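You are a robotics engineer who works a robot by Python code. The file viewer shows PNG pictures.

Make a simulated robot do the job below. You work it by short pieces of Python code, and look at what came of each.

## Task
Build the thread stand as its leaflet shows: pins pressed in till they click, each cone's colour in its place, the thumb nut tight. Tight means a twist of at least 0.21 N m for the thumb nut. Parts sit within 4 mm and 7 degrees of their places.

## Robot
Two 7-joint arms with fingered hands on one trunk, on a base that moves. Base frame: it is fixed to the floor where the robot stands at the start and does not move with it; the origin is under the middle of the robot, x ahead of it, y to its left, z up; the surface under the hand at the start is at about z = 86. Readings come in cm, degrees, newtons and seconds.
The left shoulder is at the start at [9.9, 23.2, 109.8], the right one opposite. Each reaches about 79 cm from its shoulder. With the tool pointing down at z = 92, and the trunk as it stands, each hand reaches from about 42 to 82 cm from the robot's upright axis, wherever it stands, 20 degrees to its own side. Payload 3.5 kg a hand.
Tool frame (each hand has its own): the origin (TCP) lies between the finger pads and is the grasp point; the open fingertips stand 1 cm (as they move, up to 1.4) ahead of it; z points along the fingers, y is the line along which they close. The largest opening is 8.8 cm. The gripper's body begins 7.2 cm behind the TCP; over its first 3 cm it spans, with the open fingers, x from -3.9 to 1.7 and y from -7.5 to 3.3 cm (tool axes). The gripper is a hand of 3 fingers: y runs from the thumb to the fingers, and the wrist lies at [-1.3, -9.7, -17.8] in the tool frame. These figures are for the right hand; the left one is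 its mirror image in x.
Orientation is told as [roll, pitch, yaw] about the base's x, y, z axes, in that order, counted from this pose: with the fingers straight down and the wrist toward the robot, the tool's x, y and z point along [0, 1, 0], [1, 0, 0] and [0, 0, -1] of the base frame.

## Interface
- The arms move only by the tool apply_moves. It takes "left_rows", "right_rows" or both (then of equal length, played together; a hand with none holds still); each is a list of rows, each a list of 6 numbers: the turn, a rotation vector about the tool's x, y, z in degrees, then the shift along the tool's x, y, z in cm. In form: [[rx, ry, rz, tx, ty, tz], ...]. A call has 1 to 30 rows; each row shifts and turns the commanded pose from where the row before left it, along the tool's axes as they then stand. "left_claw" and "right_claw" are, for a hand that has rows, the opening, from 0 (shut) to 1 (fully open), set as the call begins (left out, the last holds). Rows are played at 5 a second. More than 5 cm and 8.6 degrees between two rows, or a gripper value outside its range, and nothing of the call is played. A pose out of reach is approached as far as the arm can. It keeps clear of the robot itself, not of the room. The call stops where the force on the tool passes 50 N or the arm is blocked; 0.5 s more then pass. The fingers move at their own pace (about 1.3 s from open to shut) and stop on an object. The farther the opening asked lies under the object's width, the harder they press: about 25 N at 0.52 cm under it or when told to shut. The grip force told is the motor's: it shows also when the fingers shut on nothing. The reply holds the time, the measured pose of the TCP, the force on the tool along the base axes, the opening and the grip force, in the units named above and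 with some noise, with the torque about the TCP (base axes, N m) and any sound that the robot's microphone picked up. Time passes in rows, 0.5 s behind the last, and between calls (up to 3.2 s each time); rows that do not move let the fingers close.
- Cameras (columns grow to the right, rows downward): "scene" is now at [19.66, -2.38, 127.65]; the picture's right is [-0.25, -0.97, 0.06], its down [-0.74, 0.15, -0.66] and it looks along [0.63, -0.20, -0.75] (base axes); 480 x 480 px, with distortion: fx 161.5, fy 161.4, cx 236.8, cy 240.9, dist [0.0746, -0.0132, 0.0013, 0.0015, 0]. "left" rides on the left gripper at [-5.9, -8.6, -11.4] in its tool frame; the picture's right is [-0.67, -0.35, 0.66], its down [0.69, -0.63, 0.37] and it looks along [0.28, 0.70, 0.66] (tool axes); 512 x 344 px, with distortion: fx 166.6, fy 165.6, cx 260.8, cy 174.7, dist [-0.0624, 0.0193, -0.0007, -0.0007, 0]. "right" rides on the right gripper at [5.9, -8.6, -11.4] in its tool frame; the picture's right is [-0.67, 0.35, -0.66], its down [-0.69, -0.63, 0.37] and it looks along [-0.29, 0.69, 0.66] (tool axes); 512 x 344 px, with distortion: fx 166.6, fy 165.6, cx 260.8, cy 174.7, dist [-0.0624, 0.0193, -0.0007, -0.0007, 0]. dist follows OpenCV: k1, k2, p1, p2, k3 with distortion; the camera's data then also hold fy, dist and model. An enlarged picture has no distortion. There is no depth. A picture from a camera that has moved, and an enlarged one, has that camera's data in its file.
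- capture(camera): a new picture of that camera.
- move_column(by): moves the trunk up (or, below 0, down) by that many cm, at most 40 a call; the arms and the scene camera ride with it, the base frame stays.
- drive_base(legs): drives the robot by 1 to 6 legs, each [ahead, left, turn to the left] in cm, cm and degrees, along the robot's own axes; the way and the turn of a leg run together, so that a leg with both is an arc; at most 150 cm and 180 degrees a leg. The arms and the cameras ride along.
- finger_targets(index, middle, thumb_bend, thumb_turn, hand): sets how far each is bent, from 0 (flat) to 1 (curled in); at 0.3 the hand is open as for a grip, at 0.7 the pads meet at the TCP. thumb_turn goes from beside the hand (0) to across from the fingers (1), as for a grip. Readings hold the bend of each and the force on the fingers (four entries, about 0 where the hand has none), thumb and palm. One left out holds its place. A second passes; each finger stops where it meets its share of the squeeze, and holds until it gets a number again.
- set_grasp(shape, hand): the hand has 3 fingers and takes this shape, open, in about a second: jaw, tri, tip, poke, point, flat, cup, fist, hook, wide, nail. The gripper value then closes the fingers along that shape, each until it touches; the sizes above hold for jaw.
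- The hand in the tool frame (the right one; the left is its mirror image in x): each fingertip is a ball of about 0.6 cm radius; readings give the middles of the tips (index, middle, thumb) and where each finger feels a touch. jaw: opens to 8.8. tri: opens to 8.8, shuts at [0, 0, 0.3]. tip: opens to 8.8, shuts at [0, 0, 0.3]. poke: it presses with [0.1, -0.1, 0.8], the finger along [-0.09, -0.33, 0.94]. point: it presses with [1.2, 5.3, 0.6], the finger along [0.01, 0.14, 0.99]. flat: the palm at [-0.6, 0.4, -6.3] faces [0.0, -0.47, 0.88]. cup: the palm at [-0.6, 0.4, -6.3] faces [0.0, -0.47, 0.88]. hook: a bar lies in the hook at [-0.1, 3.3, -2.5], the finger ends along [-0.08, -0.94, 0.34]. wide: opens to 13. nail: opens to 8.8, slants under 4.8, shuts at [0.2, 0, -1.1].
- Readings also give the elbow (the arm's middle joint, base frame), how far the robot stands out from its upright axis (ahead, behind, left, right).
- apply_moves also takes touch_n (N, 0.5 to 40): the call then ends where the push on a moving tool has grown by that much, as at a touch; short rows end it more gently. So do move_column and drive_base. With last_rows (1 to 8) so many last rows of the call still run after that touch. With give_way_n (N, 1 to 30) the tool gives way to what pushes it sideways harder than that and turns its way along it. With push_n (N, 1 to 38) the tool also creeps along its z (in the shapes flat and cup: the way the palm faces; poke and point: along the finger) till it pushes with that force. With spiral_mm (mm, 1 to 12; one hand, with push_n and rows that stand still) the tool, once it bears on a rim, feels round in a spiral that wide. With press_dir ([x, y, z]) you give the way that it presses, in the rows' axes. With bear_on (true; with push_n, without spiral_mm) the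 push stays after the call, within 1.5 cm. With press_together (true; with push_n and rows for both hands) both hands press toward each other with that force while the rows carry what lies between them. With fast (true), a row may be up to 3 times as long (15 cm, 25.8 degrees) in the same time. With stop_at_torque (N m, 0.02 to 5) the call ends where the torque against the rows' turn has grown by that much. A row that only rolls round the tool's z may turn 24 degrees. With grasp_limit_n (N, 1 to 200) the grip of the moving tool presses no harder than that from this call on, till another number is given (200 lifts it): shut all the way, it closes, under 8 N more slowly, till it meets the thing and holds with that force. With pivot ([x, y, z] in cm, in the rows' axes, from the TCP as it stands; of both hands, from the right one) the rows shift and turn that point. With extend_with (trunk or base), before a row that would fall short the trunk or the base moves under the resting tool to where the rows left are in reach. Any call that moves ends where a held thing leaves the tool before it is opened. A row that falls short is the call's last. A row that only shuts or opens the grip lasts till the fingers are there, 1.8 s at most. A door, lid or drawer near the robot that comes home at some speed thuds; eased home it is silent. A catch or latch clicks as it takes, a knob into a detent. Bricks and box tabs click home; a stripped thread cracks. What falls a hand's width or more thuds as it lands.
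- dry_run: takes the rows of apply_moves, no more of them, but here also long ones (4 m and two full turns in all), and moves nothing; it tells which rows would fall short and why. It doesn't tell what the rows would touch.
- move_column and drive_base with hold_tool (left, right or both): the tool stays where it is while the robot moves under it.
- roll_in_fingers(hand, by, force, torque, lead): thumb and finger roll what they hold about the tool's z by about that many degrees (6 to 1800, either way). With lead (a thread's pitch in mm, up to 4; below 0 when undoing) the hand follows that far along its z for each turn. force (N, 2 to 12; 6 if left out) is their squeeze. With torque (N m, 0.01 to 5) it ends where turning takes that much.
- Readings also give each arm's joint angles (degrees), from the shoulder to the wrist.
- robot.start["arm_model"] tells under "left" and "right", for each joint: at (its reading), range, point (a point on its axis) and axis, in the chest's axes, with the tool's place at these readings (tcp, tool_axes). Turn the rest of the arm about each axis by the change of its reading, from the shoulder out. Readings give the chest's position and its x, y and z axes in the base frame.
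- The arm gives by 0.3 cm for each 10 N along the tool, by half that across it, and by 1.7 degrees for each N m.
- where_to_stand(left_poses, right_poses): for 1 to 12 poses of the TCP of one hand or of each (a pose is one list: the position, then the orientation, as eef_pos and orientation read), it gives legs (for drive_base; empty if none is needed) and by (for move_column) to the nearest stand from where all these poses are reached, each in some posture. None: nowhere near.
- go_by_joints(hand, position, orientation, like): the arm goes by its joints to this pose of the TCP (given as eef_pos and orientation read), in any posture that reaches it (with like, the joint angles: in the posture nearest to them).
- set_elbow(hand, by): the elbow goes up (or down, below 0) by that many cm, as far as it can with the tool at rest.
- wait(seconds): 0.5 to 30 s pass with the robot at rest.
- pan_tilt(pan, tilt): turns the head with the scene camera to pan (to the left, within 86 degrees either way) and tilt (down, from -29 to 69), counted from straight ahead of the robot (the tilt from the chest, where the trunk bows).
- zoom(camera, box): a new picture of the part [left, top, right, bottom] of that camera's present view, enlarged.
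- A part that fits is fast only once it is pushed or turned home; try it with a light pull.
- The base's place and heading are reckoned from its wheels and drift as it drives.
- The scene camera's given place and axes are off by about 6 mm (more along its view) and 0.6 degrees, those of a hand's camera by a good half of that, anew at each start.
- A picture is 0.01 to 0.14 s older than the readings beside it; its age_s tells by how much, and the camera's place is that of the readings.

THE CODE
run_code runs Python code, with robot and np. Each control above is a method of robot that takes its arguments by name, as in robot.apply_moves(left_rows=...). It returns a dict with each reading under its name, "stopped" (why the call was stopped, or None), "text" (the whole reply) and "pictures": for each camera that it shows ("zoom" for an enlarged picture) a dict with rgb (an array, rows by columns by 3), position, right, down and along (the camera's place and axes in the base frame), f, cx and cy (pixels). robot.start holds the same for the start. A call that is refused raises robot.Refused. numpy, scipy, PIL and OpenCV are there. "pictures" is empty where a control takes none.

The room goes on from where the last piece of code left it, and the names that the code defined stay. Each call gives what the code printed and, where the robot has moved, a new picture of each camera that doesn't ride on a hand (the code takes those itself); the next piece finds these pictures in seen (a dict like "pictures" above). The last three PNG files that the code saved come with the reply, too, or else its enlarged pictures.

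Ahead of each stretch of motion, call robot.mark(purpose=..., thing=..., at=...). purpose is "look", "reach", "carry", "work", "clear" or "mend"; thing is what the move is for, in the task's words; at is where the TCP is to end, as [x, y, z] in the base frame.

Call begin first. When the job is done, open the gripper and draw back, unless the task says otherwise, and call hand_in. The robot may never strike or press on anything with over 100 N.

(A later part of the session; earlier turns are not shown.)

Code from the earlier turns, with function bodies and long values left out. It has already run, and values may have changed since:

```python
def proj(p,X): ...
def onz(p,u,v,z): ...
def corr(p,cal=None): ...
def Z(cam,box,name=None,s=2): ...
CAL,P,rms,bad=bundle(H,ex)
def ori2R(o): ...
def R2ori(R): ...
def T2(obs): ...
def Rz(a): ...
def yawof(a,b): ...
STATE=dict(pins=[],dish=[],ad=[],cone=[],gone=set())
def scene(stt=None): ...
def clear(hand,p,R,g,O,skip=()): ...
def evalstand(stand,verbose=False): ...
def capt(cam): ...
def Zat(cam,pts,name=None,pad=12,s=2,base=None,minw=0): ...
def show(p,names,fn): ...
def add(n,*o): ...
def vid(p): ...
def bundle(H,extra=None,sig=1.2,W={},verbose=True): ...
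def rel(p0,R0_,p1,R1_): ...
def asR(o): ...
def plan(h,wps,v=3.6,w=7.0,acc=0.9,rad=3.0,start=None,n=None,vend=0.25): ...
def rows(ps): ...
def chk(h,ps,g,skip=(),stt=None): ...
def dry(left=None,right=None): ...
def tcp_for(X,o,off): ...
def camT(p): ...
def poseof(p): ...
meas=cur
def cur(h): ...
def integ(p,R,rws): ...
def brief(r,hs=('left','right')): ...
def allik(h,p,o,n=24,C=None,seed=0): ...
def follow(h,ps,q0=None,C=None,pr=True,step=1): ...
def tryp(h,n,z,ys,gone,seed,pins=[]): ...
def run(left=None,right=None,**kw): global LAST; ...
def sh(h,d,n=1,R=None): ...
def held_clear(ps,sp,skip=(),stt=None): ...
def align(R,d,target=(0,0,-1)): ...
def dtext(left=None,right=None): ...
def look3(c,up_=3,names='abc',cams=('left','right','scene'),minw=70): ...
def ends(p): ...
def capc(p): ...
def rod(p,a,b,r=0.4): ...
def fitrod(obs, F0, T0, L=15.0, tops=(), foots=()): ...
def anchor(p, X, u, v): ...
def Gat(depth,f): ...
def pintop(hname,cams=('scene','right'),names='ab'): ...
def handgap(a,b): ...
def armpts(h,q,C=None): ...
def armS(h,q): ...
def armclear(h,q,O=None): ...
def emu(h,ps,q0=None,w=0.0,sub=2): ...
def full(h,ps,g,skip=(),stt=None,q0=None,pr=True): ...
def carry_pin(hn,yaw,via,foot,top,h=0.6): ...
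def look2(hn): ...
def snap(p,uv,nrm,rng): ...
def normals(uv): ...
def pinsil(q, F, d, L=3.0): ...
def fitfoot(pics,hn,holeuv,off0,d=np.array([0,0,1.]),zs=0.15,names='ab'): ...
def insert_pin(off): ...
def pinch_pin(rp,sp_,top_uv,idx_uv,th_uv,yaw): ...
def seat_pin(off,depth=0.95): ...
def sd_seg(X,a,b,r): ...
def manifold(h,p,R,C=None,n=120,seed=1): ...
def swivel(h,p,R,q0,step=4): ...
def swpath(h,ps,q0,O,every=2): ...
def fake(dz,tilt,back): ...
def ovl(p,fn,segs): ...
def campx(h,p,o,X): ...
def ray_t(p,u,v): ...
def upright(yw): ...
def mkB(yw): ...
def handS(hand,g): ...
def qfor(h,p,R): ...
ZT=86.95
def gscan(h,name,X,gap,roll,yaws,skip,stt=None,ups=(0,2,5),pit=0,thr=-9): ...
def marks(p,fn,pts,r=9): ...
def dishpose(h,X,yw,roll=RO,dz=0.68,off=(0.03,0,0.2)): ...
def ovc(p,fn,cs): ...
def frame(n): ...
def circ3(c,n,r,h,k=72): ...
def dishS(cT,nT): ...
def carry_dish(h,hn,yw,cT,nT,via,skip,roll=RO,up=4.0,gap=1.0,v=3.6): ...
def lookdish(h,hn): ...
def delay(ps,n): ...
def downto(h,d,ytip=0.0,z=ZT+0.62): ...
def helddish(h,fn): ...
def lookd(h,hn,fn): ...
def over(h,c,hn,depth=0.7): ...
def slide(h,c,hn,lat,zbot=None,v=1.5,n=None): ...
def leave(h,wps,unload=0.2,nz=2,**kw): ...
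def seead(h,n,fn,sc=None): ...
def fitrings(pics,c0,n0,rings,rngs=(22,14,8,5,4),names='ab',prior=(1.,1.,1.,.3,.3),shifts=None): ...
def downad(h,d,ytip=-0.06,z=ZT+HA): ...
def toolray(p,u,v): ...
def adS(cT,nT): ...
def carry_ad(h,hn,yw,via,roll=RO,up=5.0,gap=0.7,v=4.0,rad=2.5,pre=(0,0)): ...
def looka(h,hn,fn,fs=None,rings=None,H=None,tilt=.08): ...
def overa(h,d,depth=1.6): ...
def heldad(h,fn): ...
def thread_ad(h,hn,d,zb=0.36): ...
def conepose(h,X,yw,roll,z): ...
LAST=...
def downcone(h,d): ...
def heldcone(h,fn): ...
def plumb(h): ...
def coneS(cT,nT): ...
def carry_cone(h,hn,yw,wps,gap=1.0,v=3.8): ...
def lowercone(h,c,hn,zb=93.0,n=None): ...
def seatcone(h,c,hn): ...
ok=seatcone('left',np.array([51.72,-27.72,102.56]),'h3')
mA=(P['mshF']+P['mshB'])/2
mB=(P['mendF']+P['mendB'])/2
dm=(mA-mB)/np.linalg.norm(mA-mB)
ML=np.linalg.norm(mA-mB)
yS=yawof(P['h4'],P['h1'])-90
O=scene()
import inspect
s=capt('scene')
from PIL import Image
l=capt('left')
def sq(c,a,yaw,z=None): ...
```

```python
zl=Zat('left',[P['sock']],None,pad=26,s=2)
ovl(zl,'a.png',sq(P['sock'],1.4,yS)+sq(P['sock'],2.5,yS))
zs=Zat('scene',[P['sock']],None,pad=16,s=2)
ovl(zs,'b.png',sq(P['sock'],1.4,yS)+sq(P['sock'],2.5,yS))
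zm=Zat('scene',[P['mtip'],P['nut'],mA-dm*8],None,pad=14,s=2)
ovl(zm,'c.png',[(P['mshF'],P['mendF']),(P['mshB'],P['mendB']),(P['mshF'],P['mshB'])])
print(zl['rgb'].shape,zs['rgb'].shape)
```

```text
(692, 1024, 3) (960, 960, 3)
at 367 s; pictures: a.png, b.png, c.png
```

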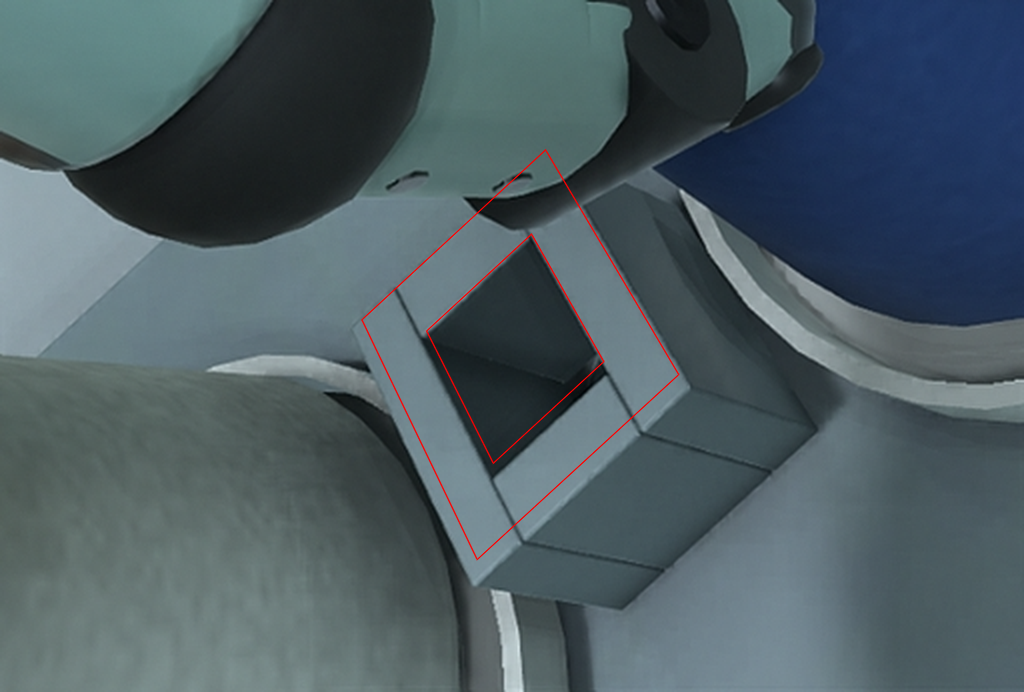

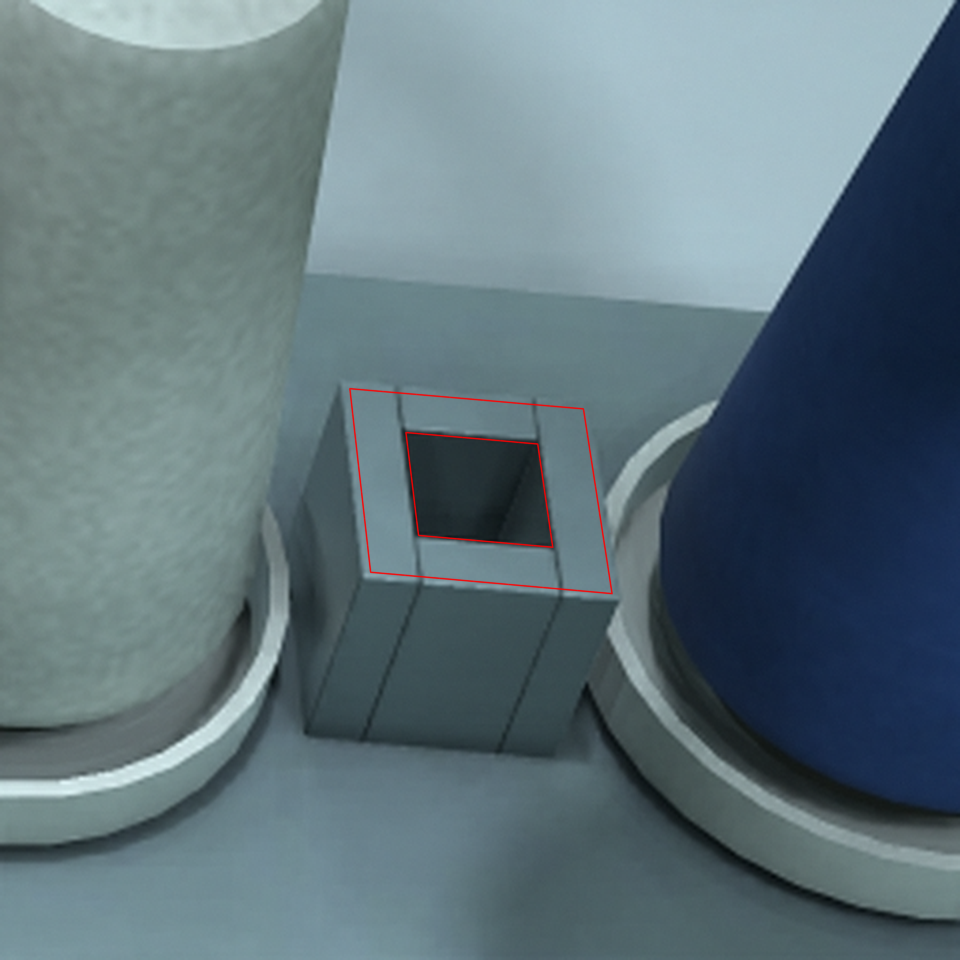

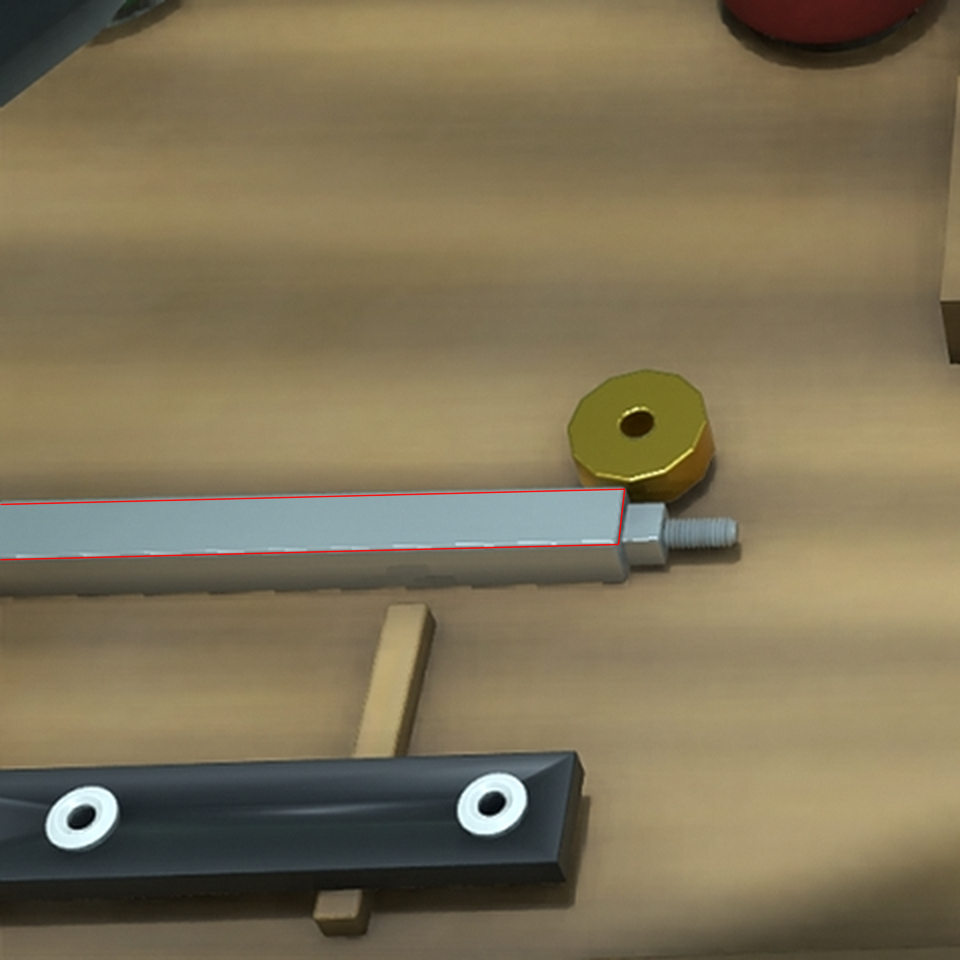

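```python
p,R=cur('left')
oM=[18,0,-17.8]; RM=ori2R(oM)
sG=15.2
Xg=mB+dm*sG; Xg[2]=87.62
pG=tcp_for(Xg,oM,[0.1,0,0.3]); print('grasp tcp',pG)
hov=pG-RM[:,2]*4.5
wps=[(p+[0,0,8.5],R,2.6),(np.array([59.5,-4,106.5]),[3,0,-26],8),(pG-RM[:,2]*10,oM,4),(hov,oM)]
ps=leave('left',wps,unload=0,nz=2)
full('left',ps,5.6,skip=('cone@h3','pin@h3','ad@h3'))
print(dtext(left=ps))
for i,(a,b) in enumerate(ps): print(i,a.round(1),R2ori(b).round(),clear('left',a,b,5.6,scene()))
print(campx('left',hov,oM,Xg), campx('left',hov,oM,mB), campx('left',hov,oM,mA))
```

```text
grasp tcp [65.64 18.77 87.87]
left rows 25 hand ((3.2, 'bar', 24), 25) arm ((7.6, 'pin@h2'), 0) joint margin (15, 4, 22) ikerr 0.0 end q [ 105   71 -100  129   78  -92  110]
every row is in reach
0 [ 51.8 -27.9  97.8] [-12.  -0. -35.] (0.5, 'cone@h3', 24)
1 [ 51.8 -27.9  97.8] [-12.  -0. -35.] (0.5, 'cone@h3', 24)
2 [ 51.8 -27.9  97.8] [-12.  -0. -35.] (0.5, 'cone@h3', 24)
3 [ 51.8 -27.9  98.7] [-12.  -0. -35.] (0.6, 'cone@h3', 25)
4 [ 51.8 -27.9 100.5] [-12.  -0. -35.] (1.2, 'cone@h3', 24)
5 [ 51.8 -27.9 103. ] [-12.  -0. -35.] (2.3, 'pin@h3', 24)
6 [ 51.9 -27.7 105. ] [-12.  -0. -35.] (3.3, 'pin@h3', 24)
7 [ 52.2 -26.8 106.1] [-11.  -0. -35.] (4.2, 'pin@h3', 0)
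8 [ 52.8 -25.  106.4] [-10.  -0. -34.] (4.7, 'pin@h3', 0)
9 [ 53.6 -22.4 106.4] [ -9.  -0. -33.] (5.3, 'pin@h2', 12)
10 [ 54.6 -19.3 106.4] [ -7.   0. -32.] (3.8, 'pin@h2', 12)
11 [ 55.6 -16.2 106.4] [ -5.   0. -31.] (4.0, 'pin@h2', 0)
12 [ 56.6 -13.  106.4] [ -3.   0. -29.] (3.7, 'pin@h1', 12)
13 [ 57.6  -9.9 106.4] [ -1.   0. -28.] (3.6, 'pin@h1', 0)
14 [ 58.6  -6.8 106.1] [  1.   0. -27.] (4.7, 'pin@h1', 0)
15 [ 59.5  -3.7 105.6] [  3.   0. -26.] (7.1, 'pin@h1', 0)
16 [ 60.3  -0.7 104.7] [  6.   0. -25.] (9.6, 'cone@h1', 0)
17 [ 61.1   2.2 103.6] [  8.   0. -23.] (11.0, 'red', 12)
18 [ 61.9   5.1 102.3] [ 10.   0. -22.] (10.6, 'red', 2)
19 [ 62.6   7.9 101. ] [ 12.   0. -21.] (10.6, 'red', 2)
20 [63.4 10.8 99.7] [ 14.   0. -20.] (10.5, 'bar', 24)
21 [64.1 13.6 98.3] [ 16.   0. -19.] (9.1, 'bar', 24)
22 [64.7 15.7 96.2] [ 18.   0. -18.] (7.1, 'bar', 24)
23 [65.  16.8 94.2] [ 18.   0. -18.] (5.1, 'bar', 24)
24 [65.2 17.3 92.8] [ 18.   0. -18.] (3.8, 'bar', 24)
25 [65.2 17.4 92.2] [ 18.   0. -18.] (3.2, 'bar', 24)
(array([293., 218.]), array([ 54.2,  11.4, 101.2])) (array([241., 281.]), array([ 54.2,  11.4, 101.2])) (array([394.,  94.]), array([ 54.2,  11.4, 101.2]))
at 367 s; pictures: scene
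```

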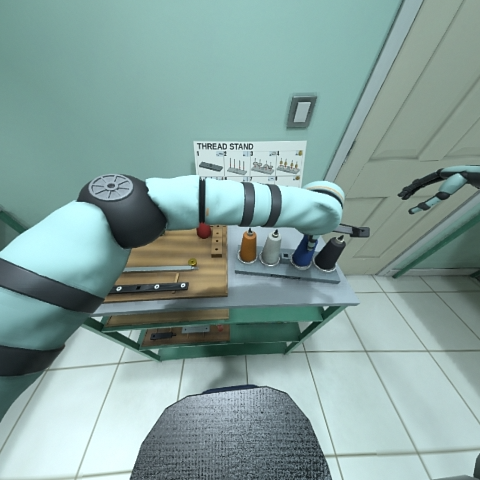

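```python
robot.mark(purpose='clear',thing='blue cone',at=[float(x) for x in p+[0,0,8.5]])
rw=rows(ps)
robot.mark(purpose='reach',thing='mast',at=[float(x) for x in pG])
r=run(left=ps,left_claw=0.64)
l=capt('left'); Image.fromarray(l['rgb']).resize((1024,688),Image.LANCZOS).save('/tmp/l.png')
zl=Zat('left',[Xg,Xg+[0,0,4]],None,pad=30,s=2)
ovl(zl,'a.png',[(P['mshF'],P['mendF']),(P['mshB'],P['mendB'])])
zs=Zat('scene',[P['t1'],P['t4'],P['cFL'],P['cFR']],'b.png',pad=10,s=2)
```

```text
L [65.29 17.38 92.26] [ 17.9   0.  -17.8] F [0.3, -0.1, -0.5] M [-0.01, 0.0, 0.02] gap 5.79 gf 0.2 ff [0.0, 0.0, 0.1, 0.1] q [104  71 -99 129  79 -93 109]
   tips [[-0.51, 3.45, 0.4], [0.91, 3.38, 0.31], [0.0, -3.52, 0.38]] touch None
   t 373.5 chest z 111.63 stopped: None ['stops so far: 1']
   cam pose [65.24 17.62 92.23] [ 17.97   0.09 -17.73] minus cmd [0.02 0.17 0.08] [0.   0.1  0.07]
at 374 s; pictures: scene, l.png, a.png, b.png
```

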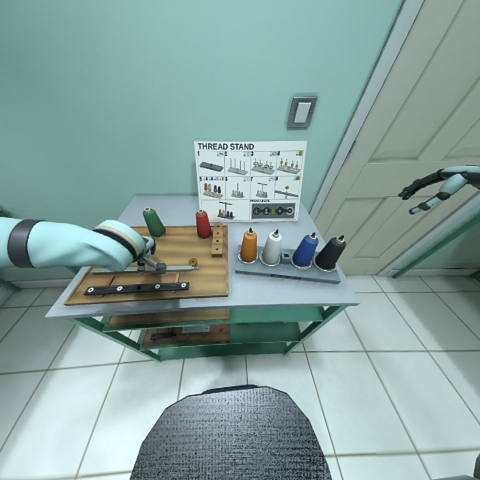

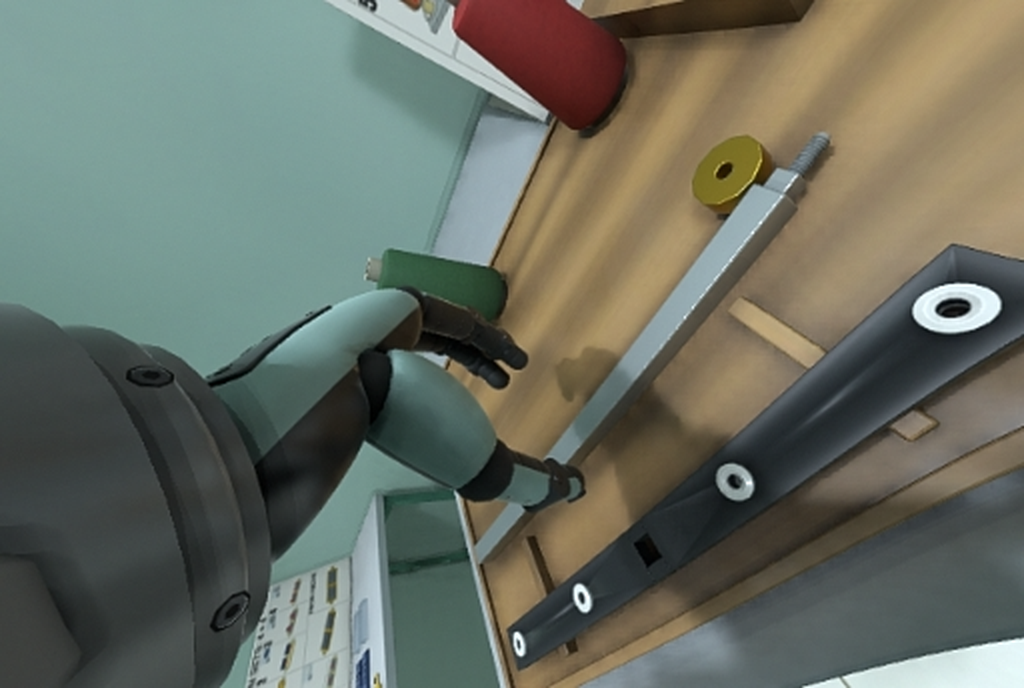

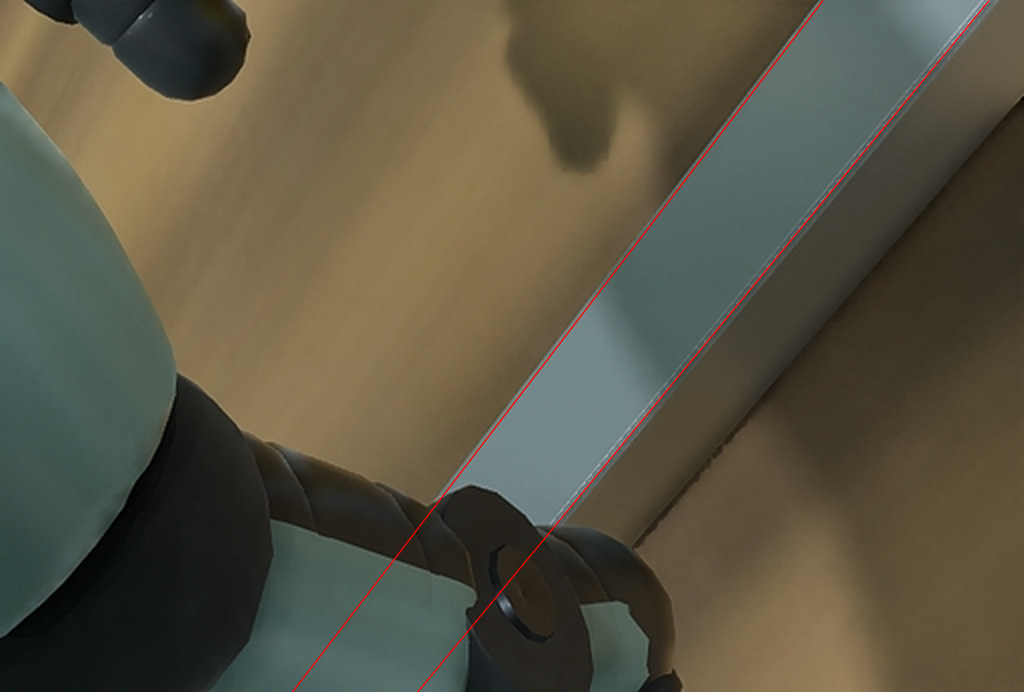

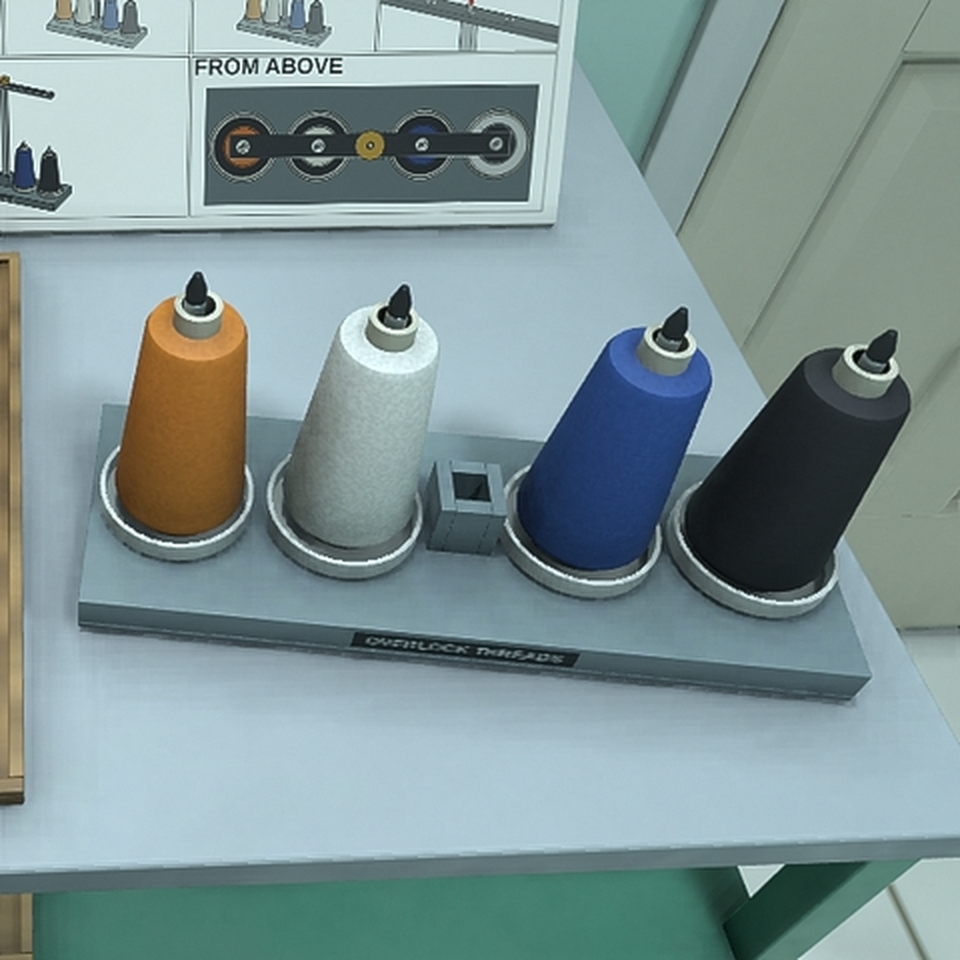

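```python
zf=Z('scene',[196,170,304,226],'a.png',s=2)
zb_=Zat('left',[P['barc']],'b.png',pad=24,s=2)
zn=Zat('left',[P['nut'],P['mtip']],'c.png',pad=28,s=2)
```

```text
at 374 s; pictures: a.png, b.png, c.png
```

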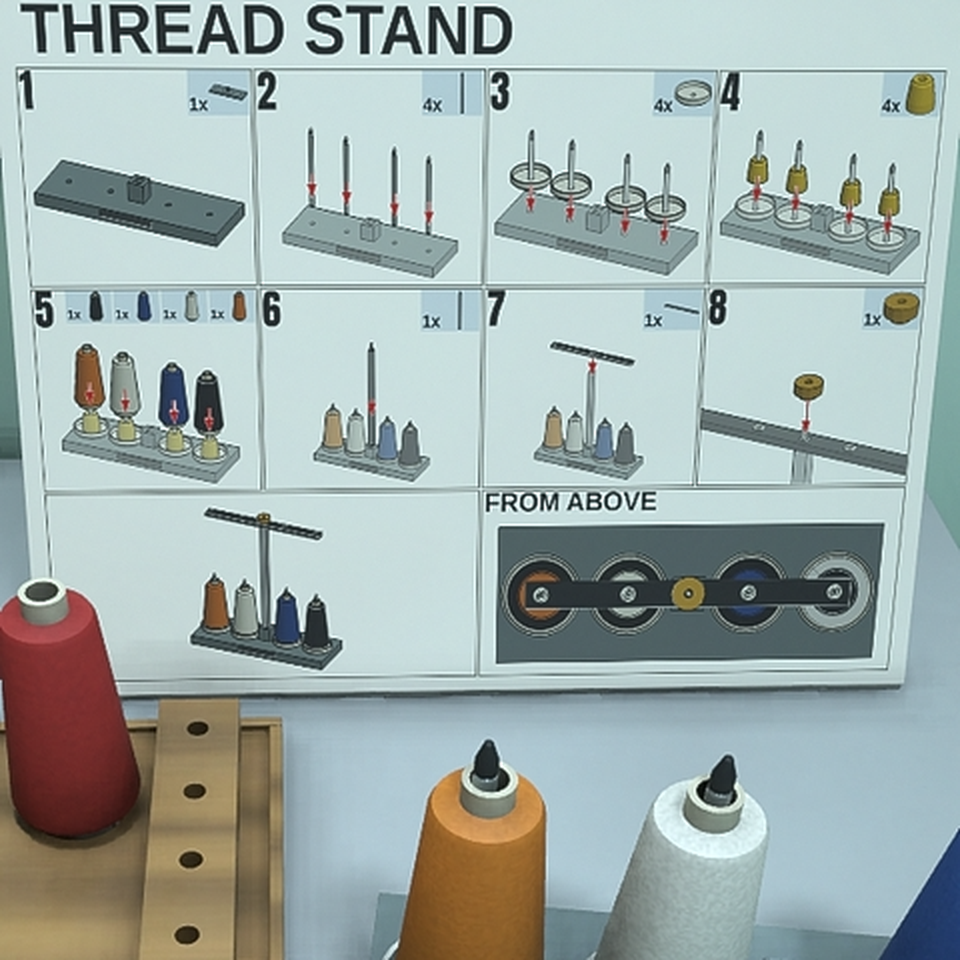

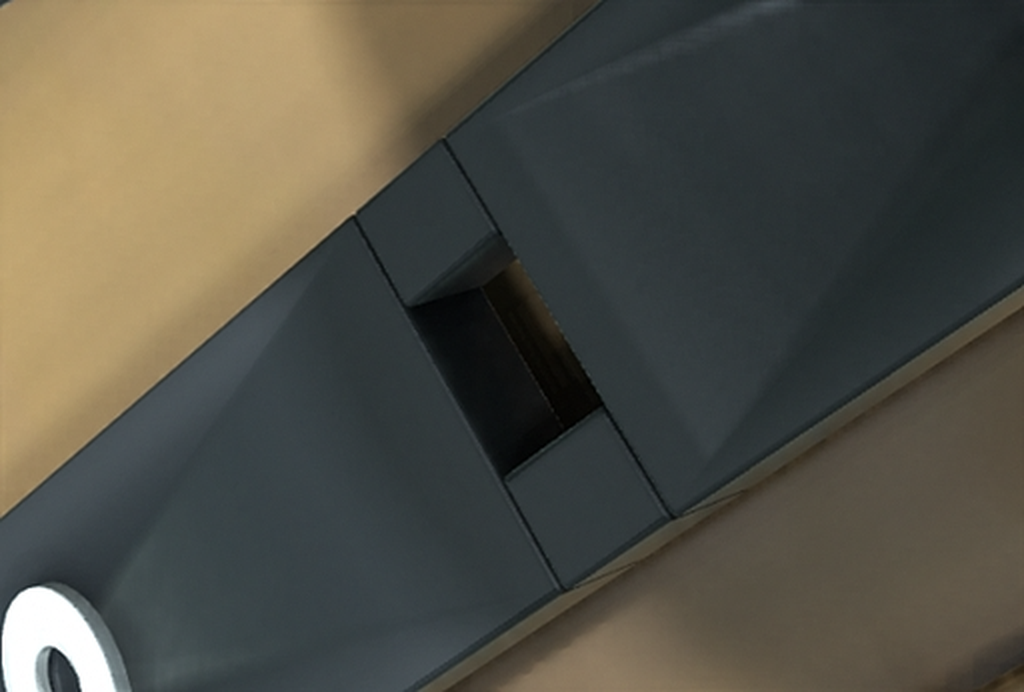

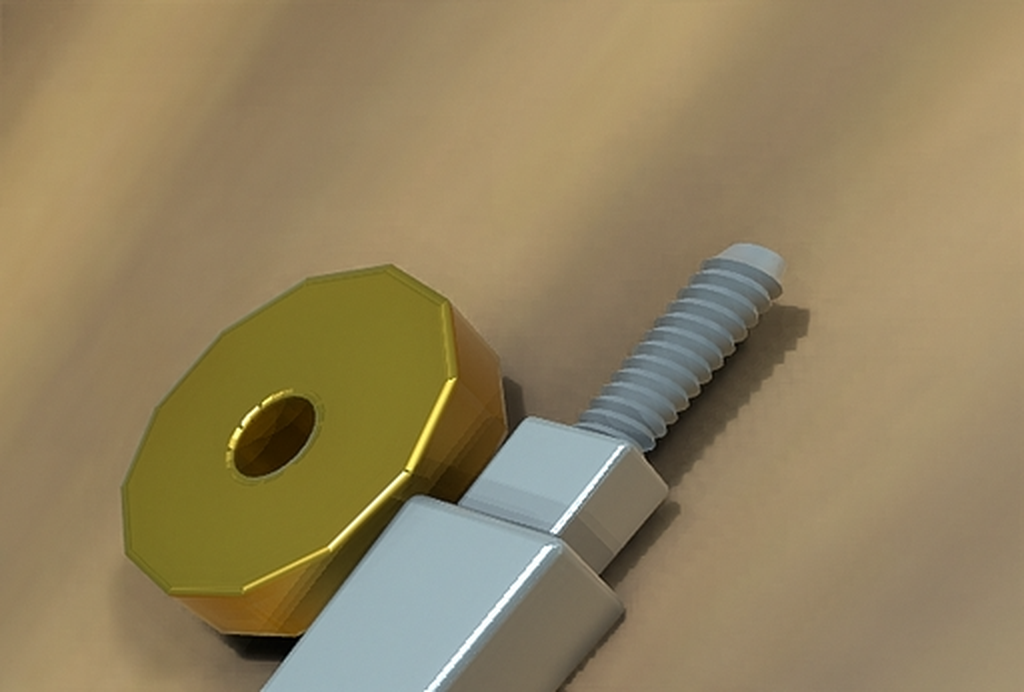

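```python
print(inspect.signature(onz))
q=corr(zb_)
for nm,uv in [('hA',(410,305)),('hB',(500,232)),('hC',(605,407)),('hD',(508,480)),('o1',(357,215)),('o2',(444,139)),('o3',(670,517)),('o4',(565,590))]:
    print(nm,onz(q,*uv,88.34).round(2))
q=corr(zn)
for nm,uv,z in [('shB',(415,497),88.22),('shF',(556,543),88.22),('tB0',(463,503),88.02),('tB1',(527,420),88.02),('tF1',(628,443),88.02),('tip',(757,252),87.7),('nutc',(272,435),88.35)]:
    print(nm,onz(q,*uv,z).round(2))
zt_=Zat('left',[P['mtip']+[0.2,0.6,0.2]],None,pad=16,s=2)
a=mA+dm*0.6+[0,0,0.28]; ss=np.linspace(0.6,2.5,400); pts=mA[None]+dm[None]*ss[:,None]+[-0.18,0.06,0.2]
uv=proj(corr(zt_),pts)
from scipy.ndimage import map_coordinates
g=map_coordinates(zt_['rgb'].astype(float).mean(2),[uv[:,1],uv[:,0]],order=1)
from scipy.signal import find_peaks
k,_=find_peaks(g,prominence=6); print(ss[k].round(3),np.diff(ss[k]).round(3))
ovl(zt_,'a.png',[(pts[0],pts[-1])])
```

```text
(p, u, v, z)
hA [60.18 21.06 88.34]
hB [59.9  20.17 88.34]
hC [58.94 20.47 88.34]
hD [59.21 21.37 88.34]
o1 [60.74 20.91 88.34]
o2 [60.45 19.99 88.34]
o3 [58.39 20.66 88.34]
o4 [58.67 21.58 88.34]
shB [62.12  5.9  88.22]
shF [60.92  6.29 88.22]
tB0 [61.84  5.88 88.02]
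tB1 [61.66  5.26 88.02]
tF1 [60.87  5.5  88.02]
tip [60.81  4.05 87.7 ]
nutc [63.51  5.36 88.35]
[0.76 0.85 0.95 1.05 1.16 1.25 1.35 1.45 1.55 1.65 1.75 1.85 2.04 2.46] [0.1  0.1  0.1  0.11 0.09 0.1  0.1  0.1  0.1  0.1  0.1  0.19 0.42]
at 374 s; pictures: a.png
```

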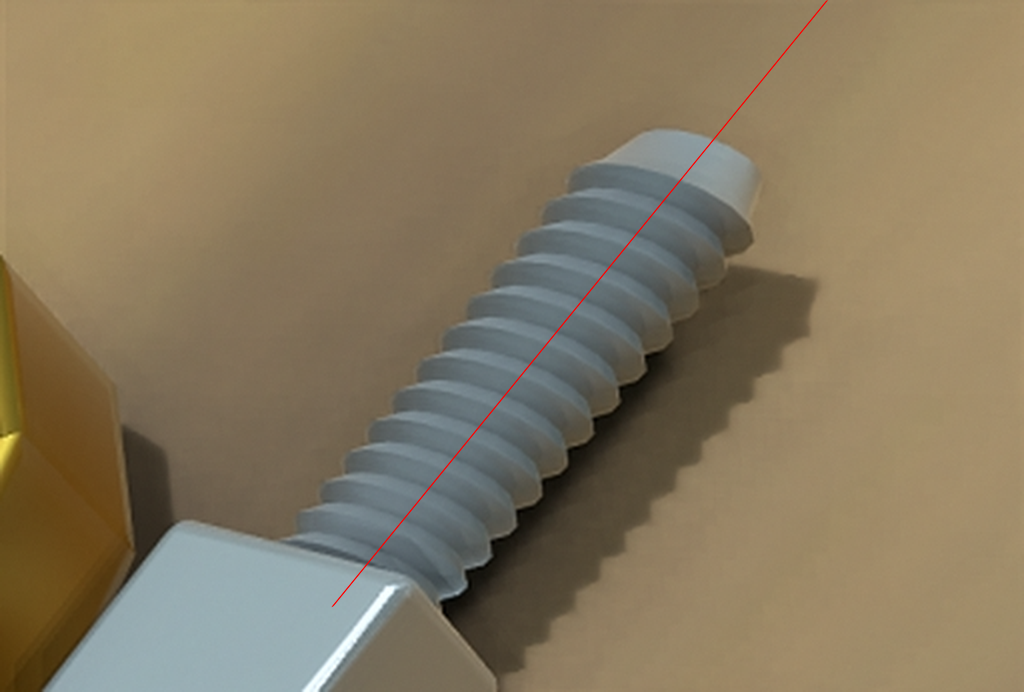

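```python
P['barh']=np.array([59.56,20.77,88.34])
pG2=pG+[0,0,0.13]
ps=plan('left',[(pG2,oM)],v=1.2,vend=0.3)
print(len(ps),chk('left',ps,3.2,skip=('mast',)))
r=run(left=ps,left_claw=0.36,touch_n=3)
zl=Zat('left',[Xg],'a.png',pad=34,s=2)
zs=Zat('scene',[Xg],'b.png',pad=16,s=2)
```

```text
6 ((1.7, 'bar', 27), 5)
L [65.81 18.8  88.12] [ 17.9   0.  -17.8] F [1.0, -1.4, 0.2] M [0.01, -0.03, -0.02] gap 3.04 gf 0.1 ff [0.1, 0.0, 0.1, 0.0] q [  98   70 -101  128   70  -89  110]
   tips [[-0.55, 2.19, 0.4], [0.88, 2.21, 0.32], [-0.05, -2.27, 0.28]] touch None
   t 375.7 chest z 111.83 stopped: None ['stops so far: 1']
   cam pose [65.78 18.91 88.  ] [ 17.94   0.07 -17.64] minus cmd [ 0.14  0.13 -0.  ] [-0.03  0.08  0.16]
at 376 s; pictures: scene, a.png, b.png
```

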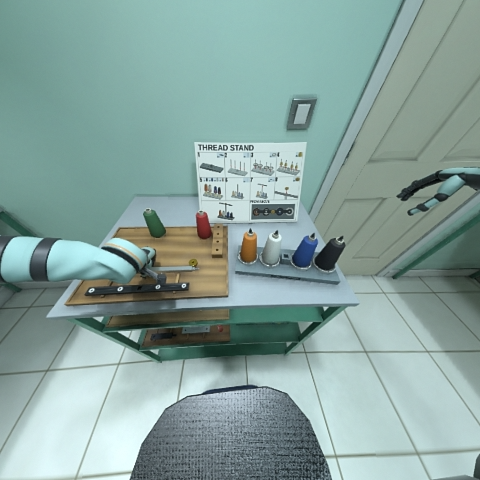

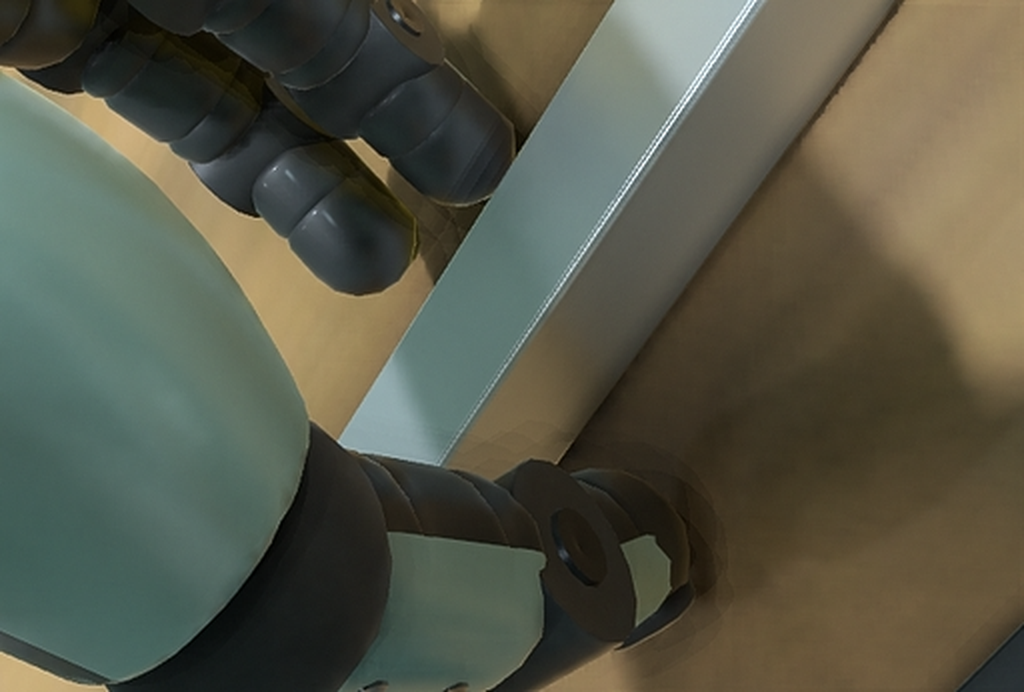

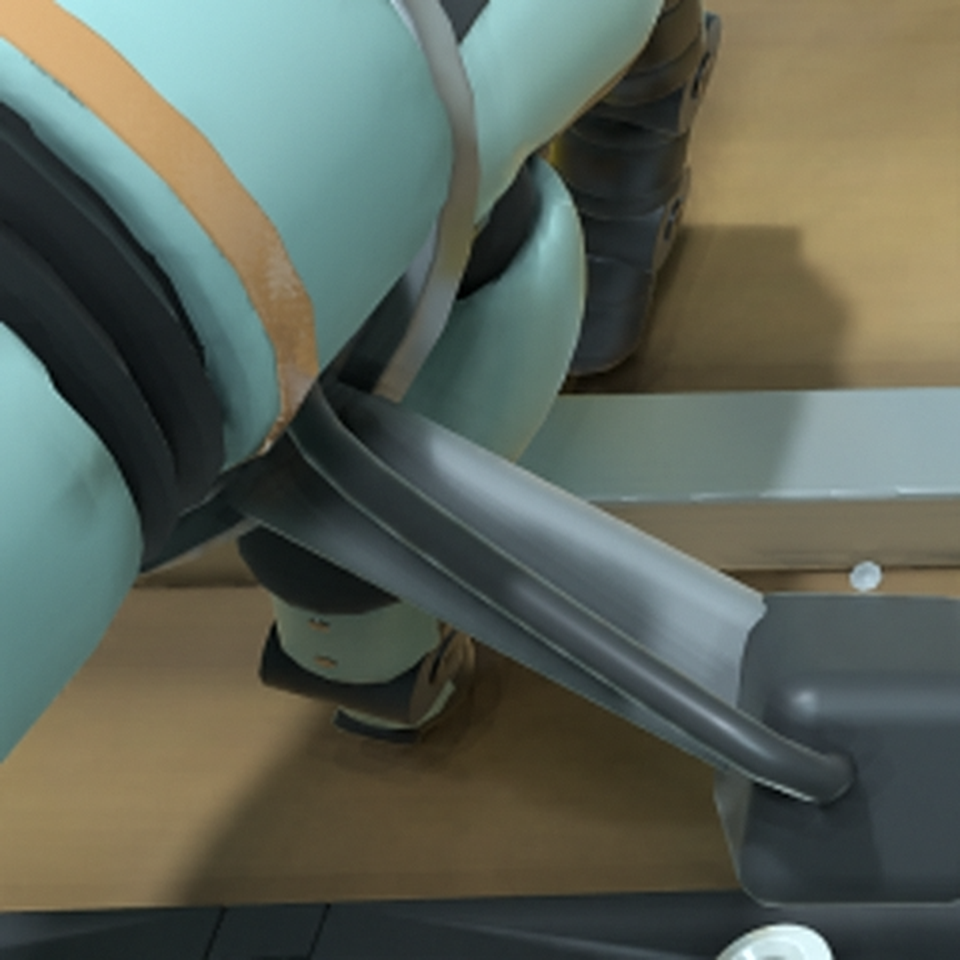

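```python
r=run(left=sh('left',[-0.06,0,-0.06],1)+[[0]*6]*3,left_claw=0.0,grasp_limit_n=22)
zl=Zat('left',[Xg],'a.png',pad=34,s=2)
zn2=Zat('left',[P['nut'],P['mtip']],None,pad=28,s=2); ovl(zn2,'b.png',[(P['mshF'],P['mendF']),(P['mshB'],P['mendB']),(P['mshF'],P['mshB'])])
ze=Zat('scene',[mB],None,pad=12,s=2); ovl(ze,'c.png',[(P['mshF'],P['mendF']),(P['mshB'],P['mendB']),(P['mendF'],P['mendB'])])
pGrab,RGrab=meas('left')
```

```text
L [65.55 18.78 88.06] [ 17.8   0.1 -17.8] F [0.72, 0.81, 0.33] M [-0.03, -0.03, 0.03] gap 0.89 gf 22.2 ff [14.8, 6.7, 21.3, 0.1] q [  98   70 -101  128   70  -89  110]
   tips [[-0.65, 1.11, 0.33], [0.84, 1.22, 0.25], [-0.03, -0.83, 0.22]] touch [[-0.73, 0.78, 0.33], [0.89, 0.8, 0.33], [0.04, -0.64, 0.19]]
   t 377.7 chest z 111.83 stopped: None ['stops so far: 1']
   cam pose [65.72 18.91 88.02] [ 17.87  -0.01 -17.56] minus cmd [0.14 0.13 0.08] [-0.12  0.03  0.24]
at 378 s; pictures: scene, a.png, b.png, c.png
```

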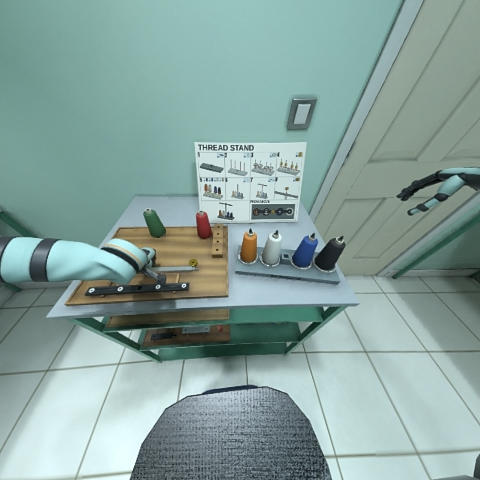

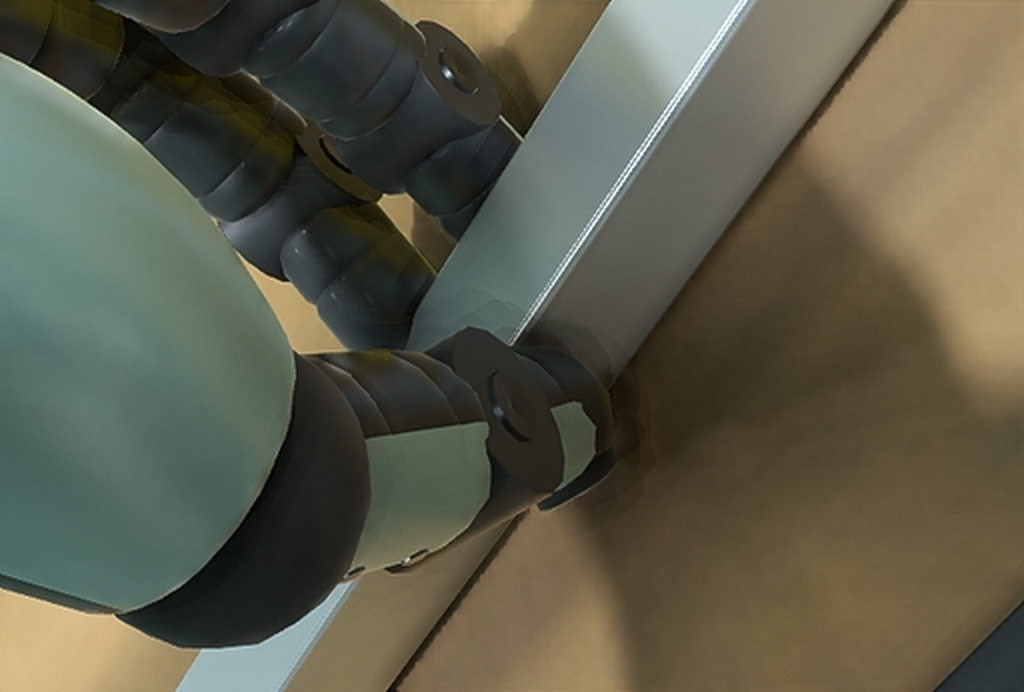

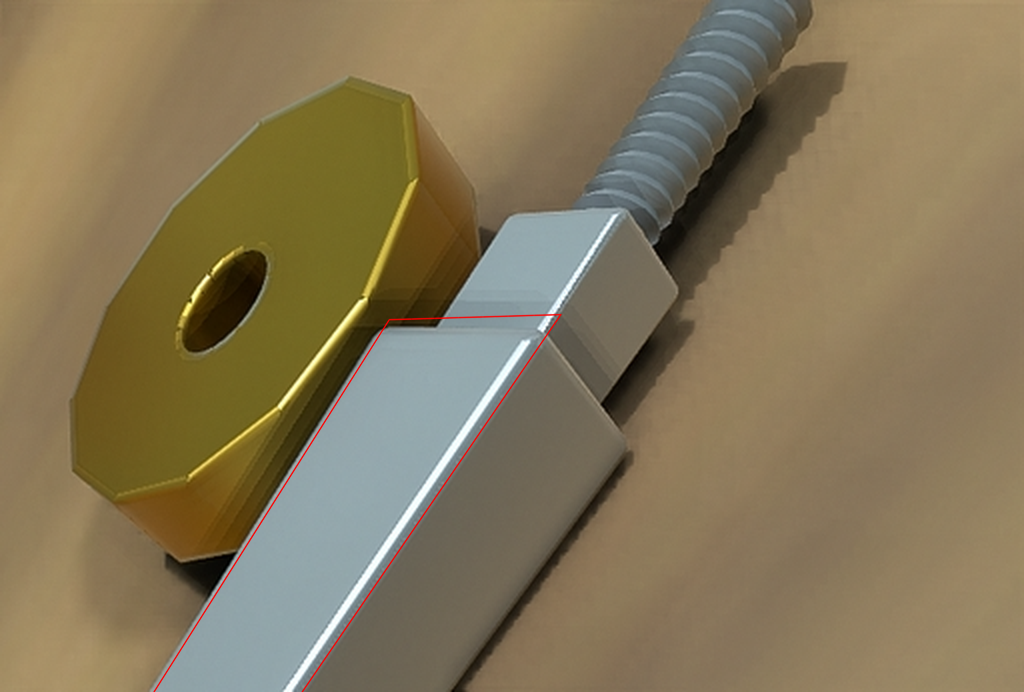

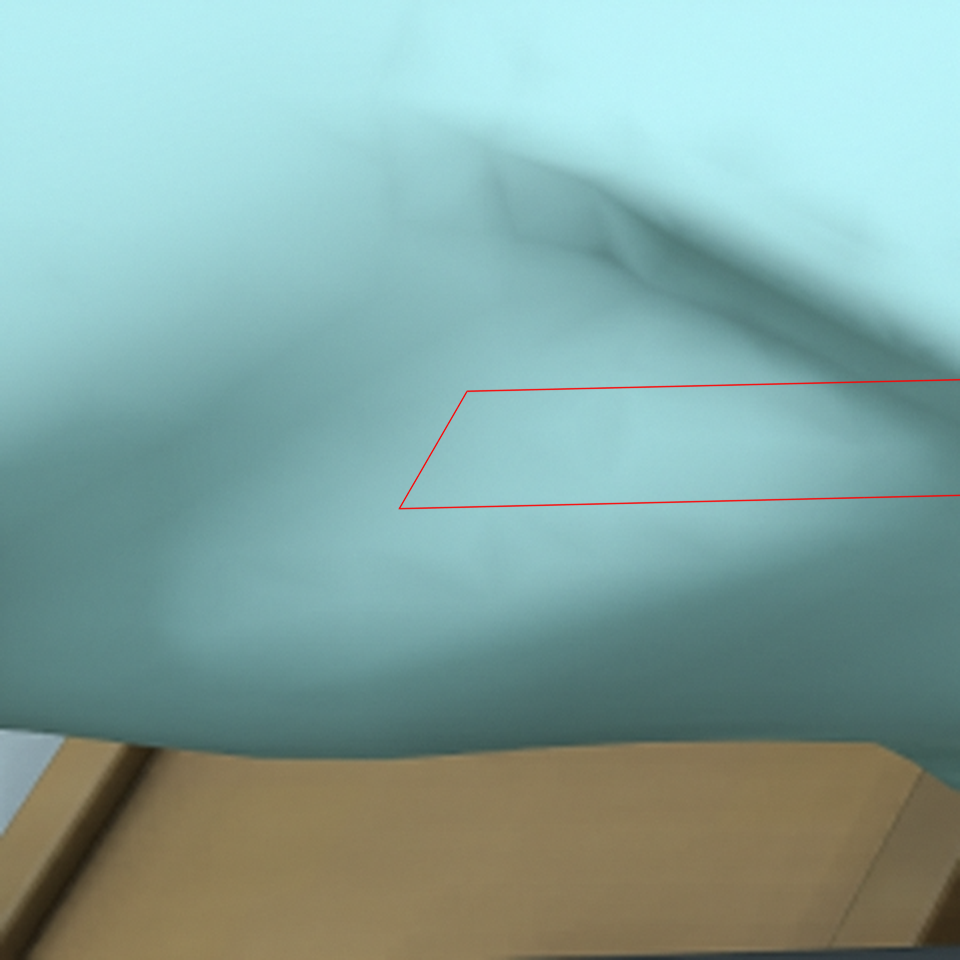

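```python
STATE['gone'].add('mast')
mBt=RGrab.T@(mB-pGrab); dmt=RGrab.T@dm
print(mBt,dmt)
# mast frame in tool: z along mast, x across (pinch)
ex=Rz(-17.8)@[1,0,0]; Mt=RGrab.T@np.array([ex,np.cross(dm,ex),dm]).T
spM=np.array([np.r_[mBt+dmt*s,0.9] for s in np.linspace(0,31,20)])
RI=Rz(yS)@Mt.T; print('insert ori',R2ori(RI))
def tcpM(b,R=None): 
    R=RI if R is None else R
    return np.array(b)-R@mBt
sk=P['sock']
pH=tcpM([sk[0],sk[1],92.4]); print(pH)
p,R=cur('left')
def mk(a1,a2):
    wps=[(p+[-0.1,0,4.5],R,2.5,2.0),a1,a2,(pH+[0,0,6.5],RI,3),(pH,RI)]
    return plan('left',wps)
for a1,a2 in [((np.array([62,8,106.]),[-8,0,-28],8),(np.array([55.5,-14,118.5]),[-58,0,-30],6)),
              ((np.array([61,9,105.]),[-5,0,-30],8),(np.array([53.5,-15,117.5]),[-58,0,-32],6)),
              ((np.array([60,8,105.]),[-10,0,-30],8),(np.array([51.5,-15,116]),[-62,0,-30],6))]:
    ps=mk(a1,a2)
    full('left',ps,1.3); hc=held_clear(ps,spM,skip=('tray',)); print(min(hc[6:-3]),[h[0] for h in hc]); print(dtext(left=ps) if len(ps)<=31 else len(ps))
```

```text
[14.37  0.04  5.08] [-0.95 -0.   -0.31]
insert ori [-72.13   0.25 -25.85]
[ 54.05 -22.91 107.64]
left rows 27 hand ((2.1, 'bar', 27), 0) arm ((6.7, 'pin@h1'), 27) joint margin (14, 4, 3) ikerr 0.0 end q [ 89  32 -67 103  41 -38 145]
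(-0.5, 'cone@h2', 22) [0.1, 0.1, 1.2, 3.2, 5.5, 7.1, 8.1, 9.2, 9.9, 10.8, 11.4, 11.8, 11.9, 10.9, 10.7, 11.1, 9.8, 7.7, 5.0, 2.4, 1.0, 1.6, -0.5, 0.8, 1.9, 1.8, 0.9, 0.2]
every row is in reach
left rows 27 hand ((2.1, 'bar', 27), 0) arm ((6.7, 'pin@h1'), 27) joint margin (13, 4, 5) ikerr 0.0 end q [ 89  31 -67 103  41 -38 144]
(-0.1, 'cone@h2', 22) [0.1, 0.1, 1.2, 3.2, 5.5, 7.1, 8.1, 9.0, 9.8, 10.4, 10.9, 11.1, 11.3, 10.2, 10.0, 10.4, 9.1, 7.0, 4.4, 2.7, 2.2, 1.5, -0.1, 0.9, 1.9, 1.8, 0.9, 0.2]
every row is in reach
left rows 27 hand ((2.1, 'bar', 27), 0) arm ((6.7, 'pin@h1'), 27) joint margin (13, 4, 5) ikerr 0.0 end q [ 89  31 -66 103  42 -38 144]
(0.2, 'cone@h2', 22) [0.1, 0.1, 1.3, 3.2, 5.5, 6.5, 7.2, 7.9, 8.5, 8.9, 9.2, 9.4, 9.5, 8.8, 8.6, 9.1, 8.8, 6.6, 4.5, 3.0, 3.2, 1.4, 0.2, 1.2, 1.9, 1.8, 0.9, 0.2]
every row is in reach
at 378 s; pictures: scene
```

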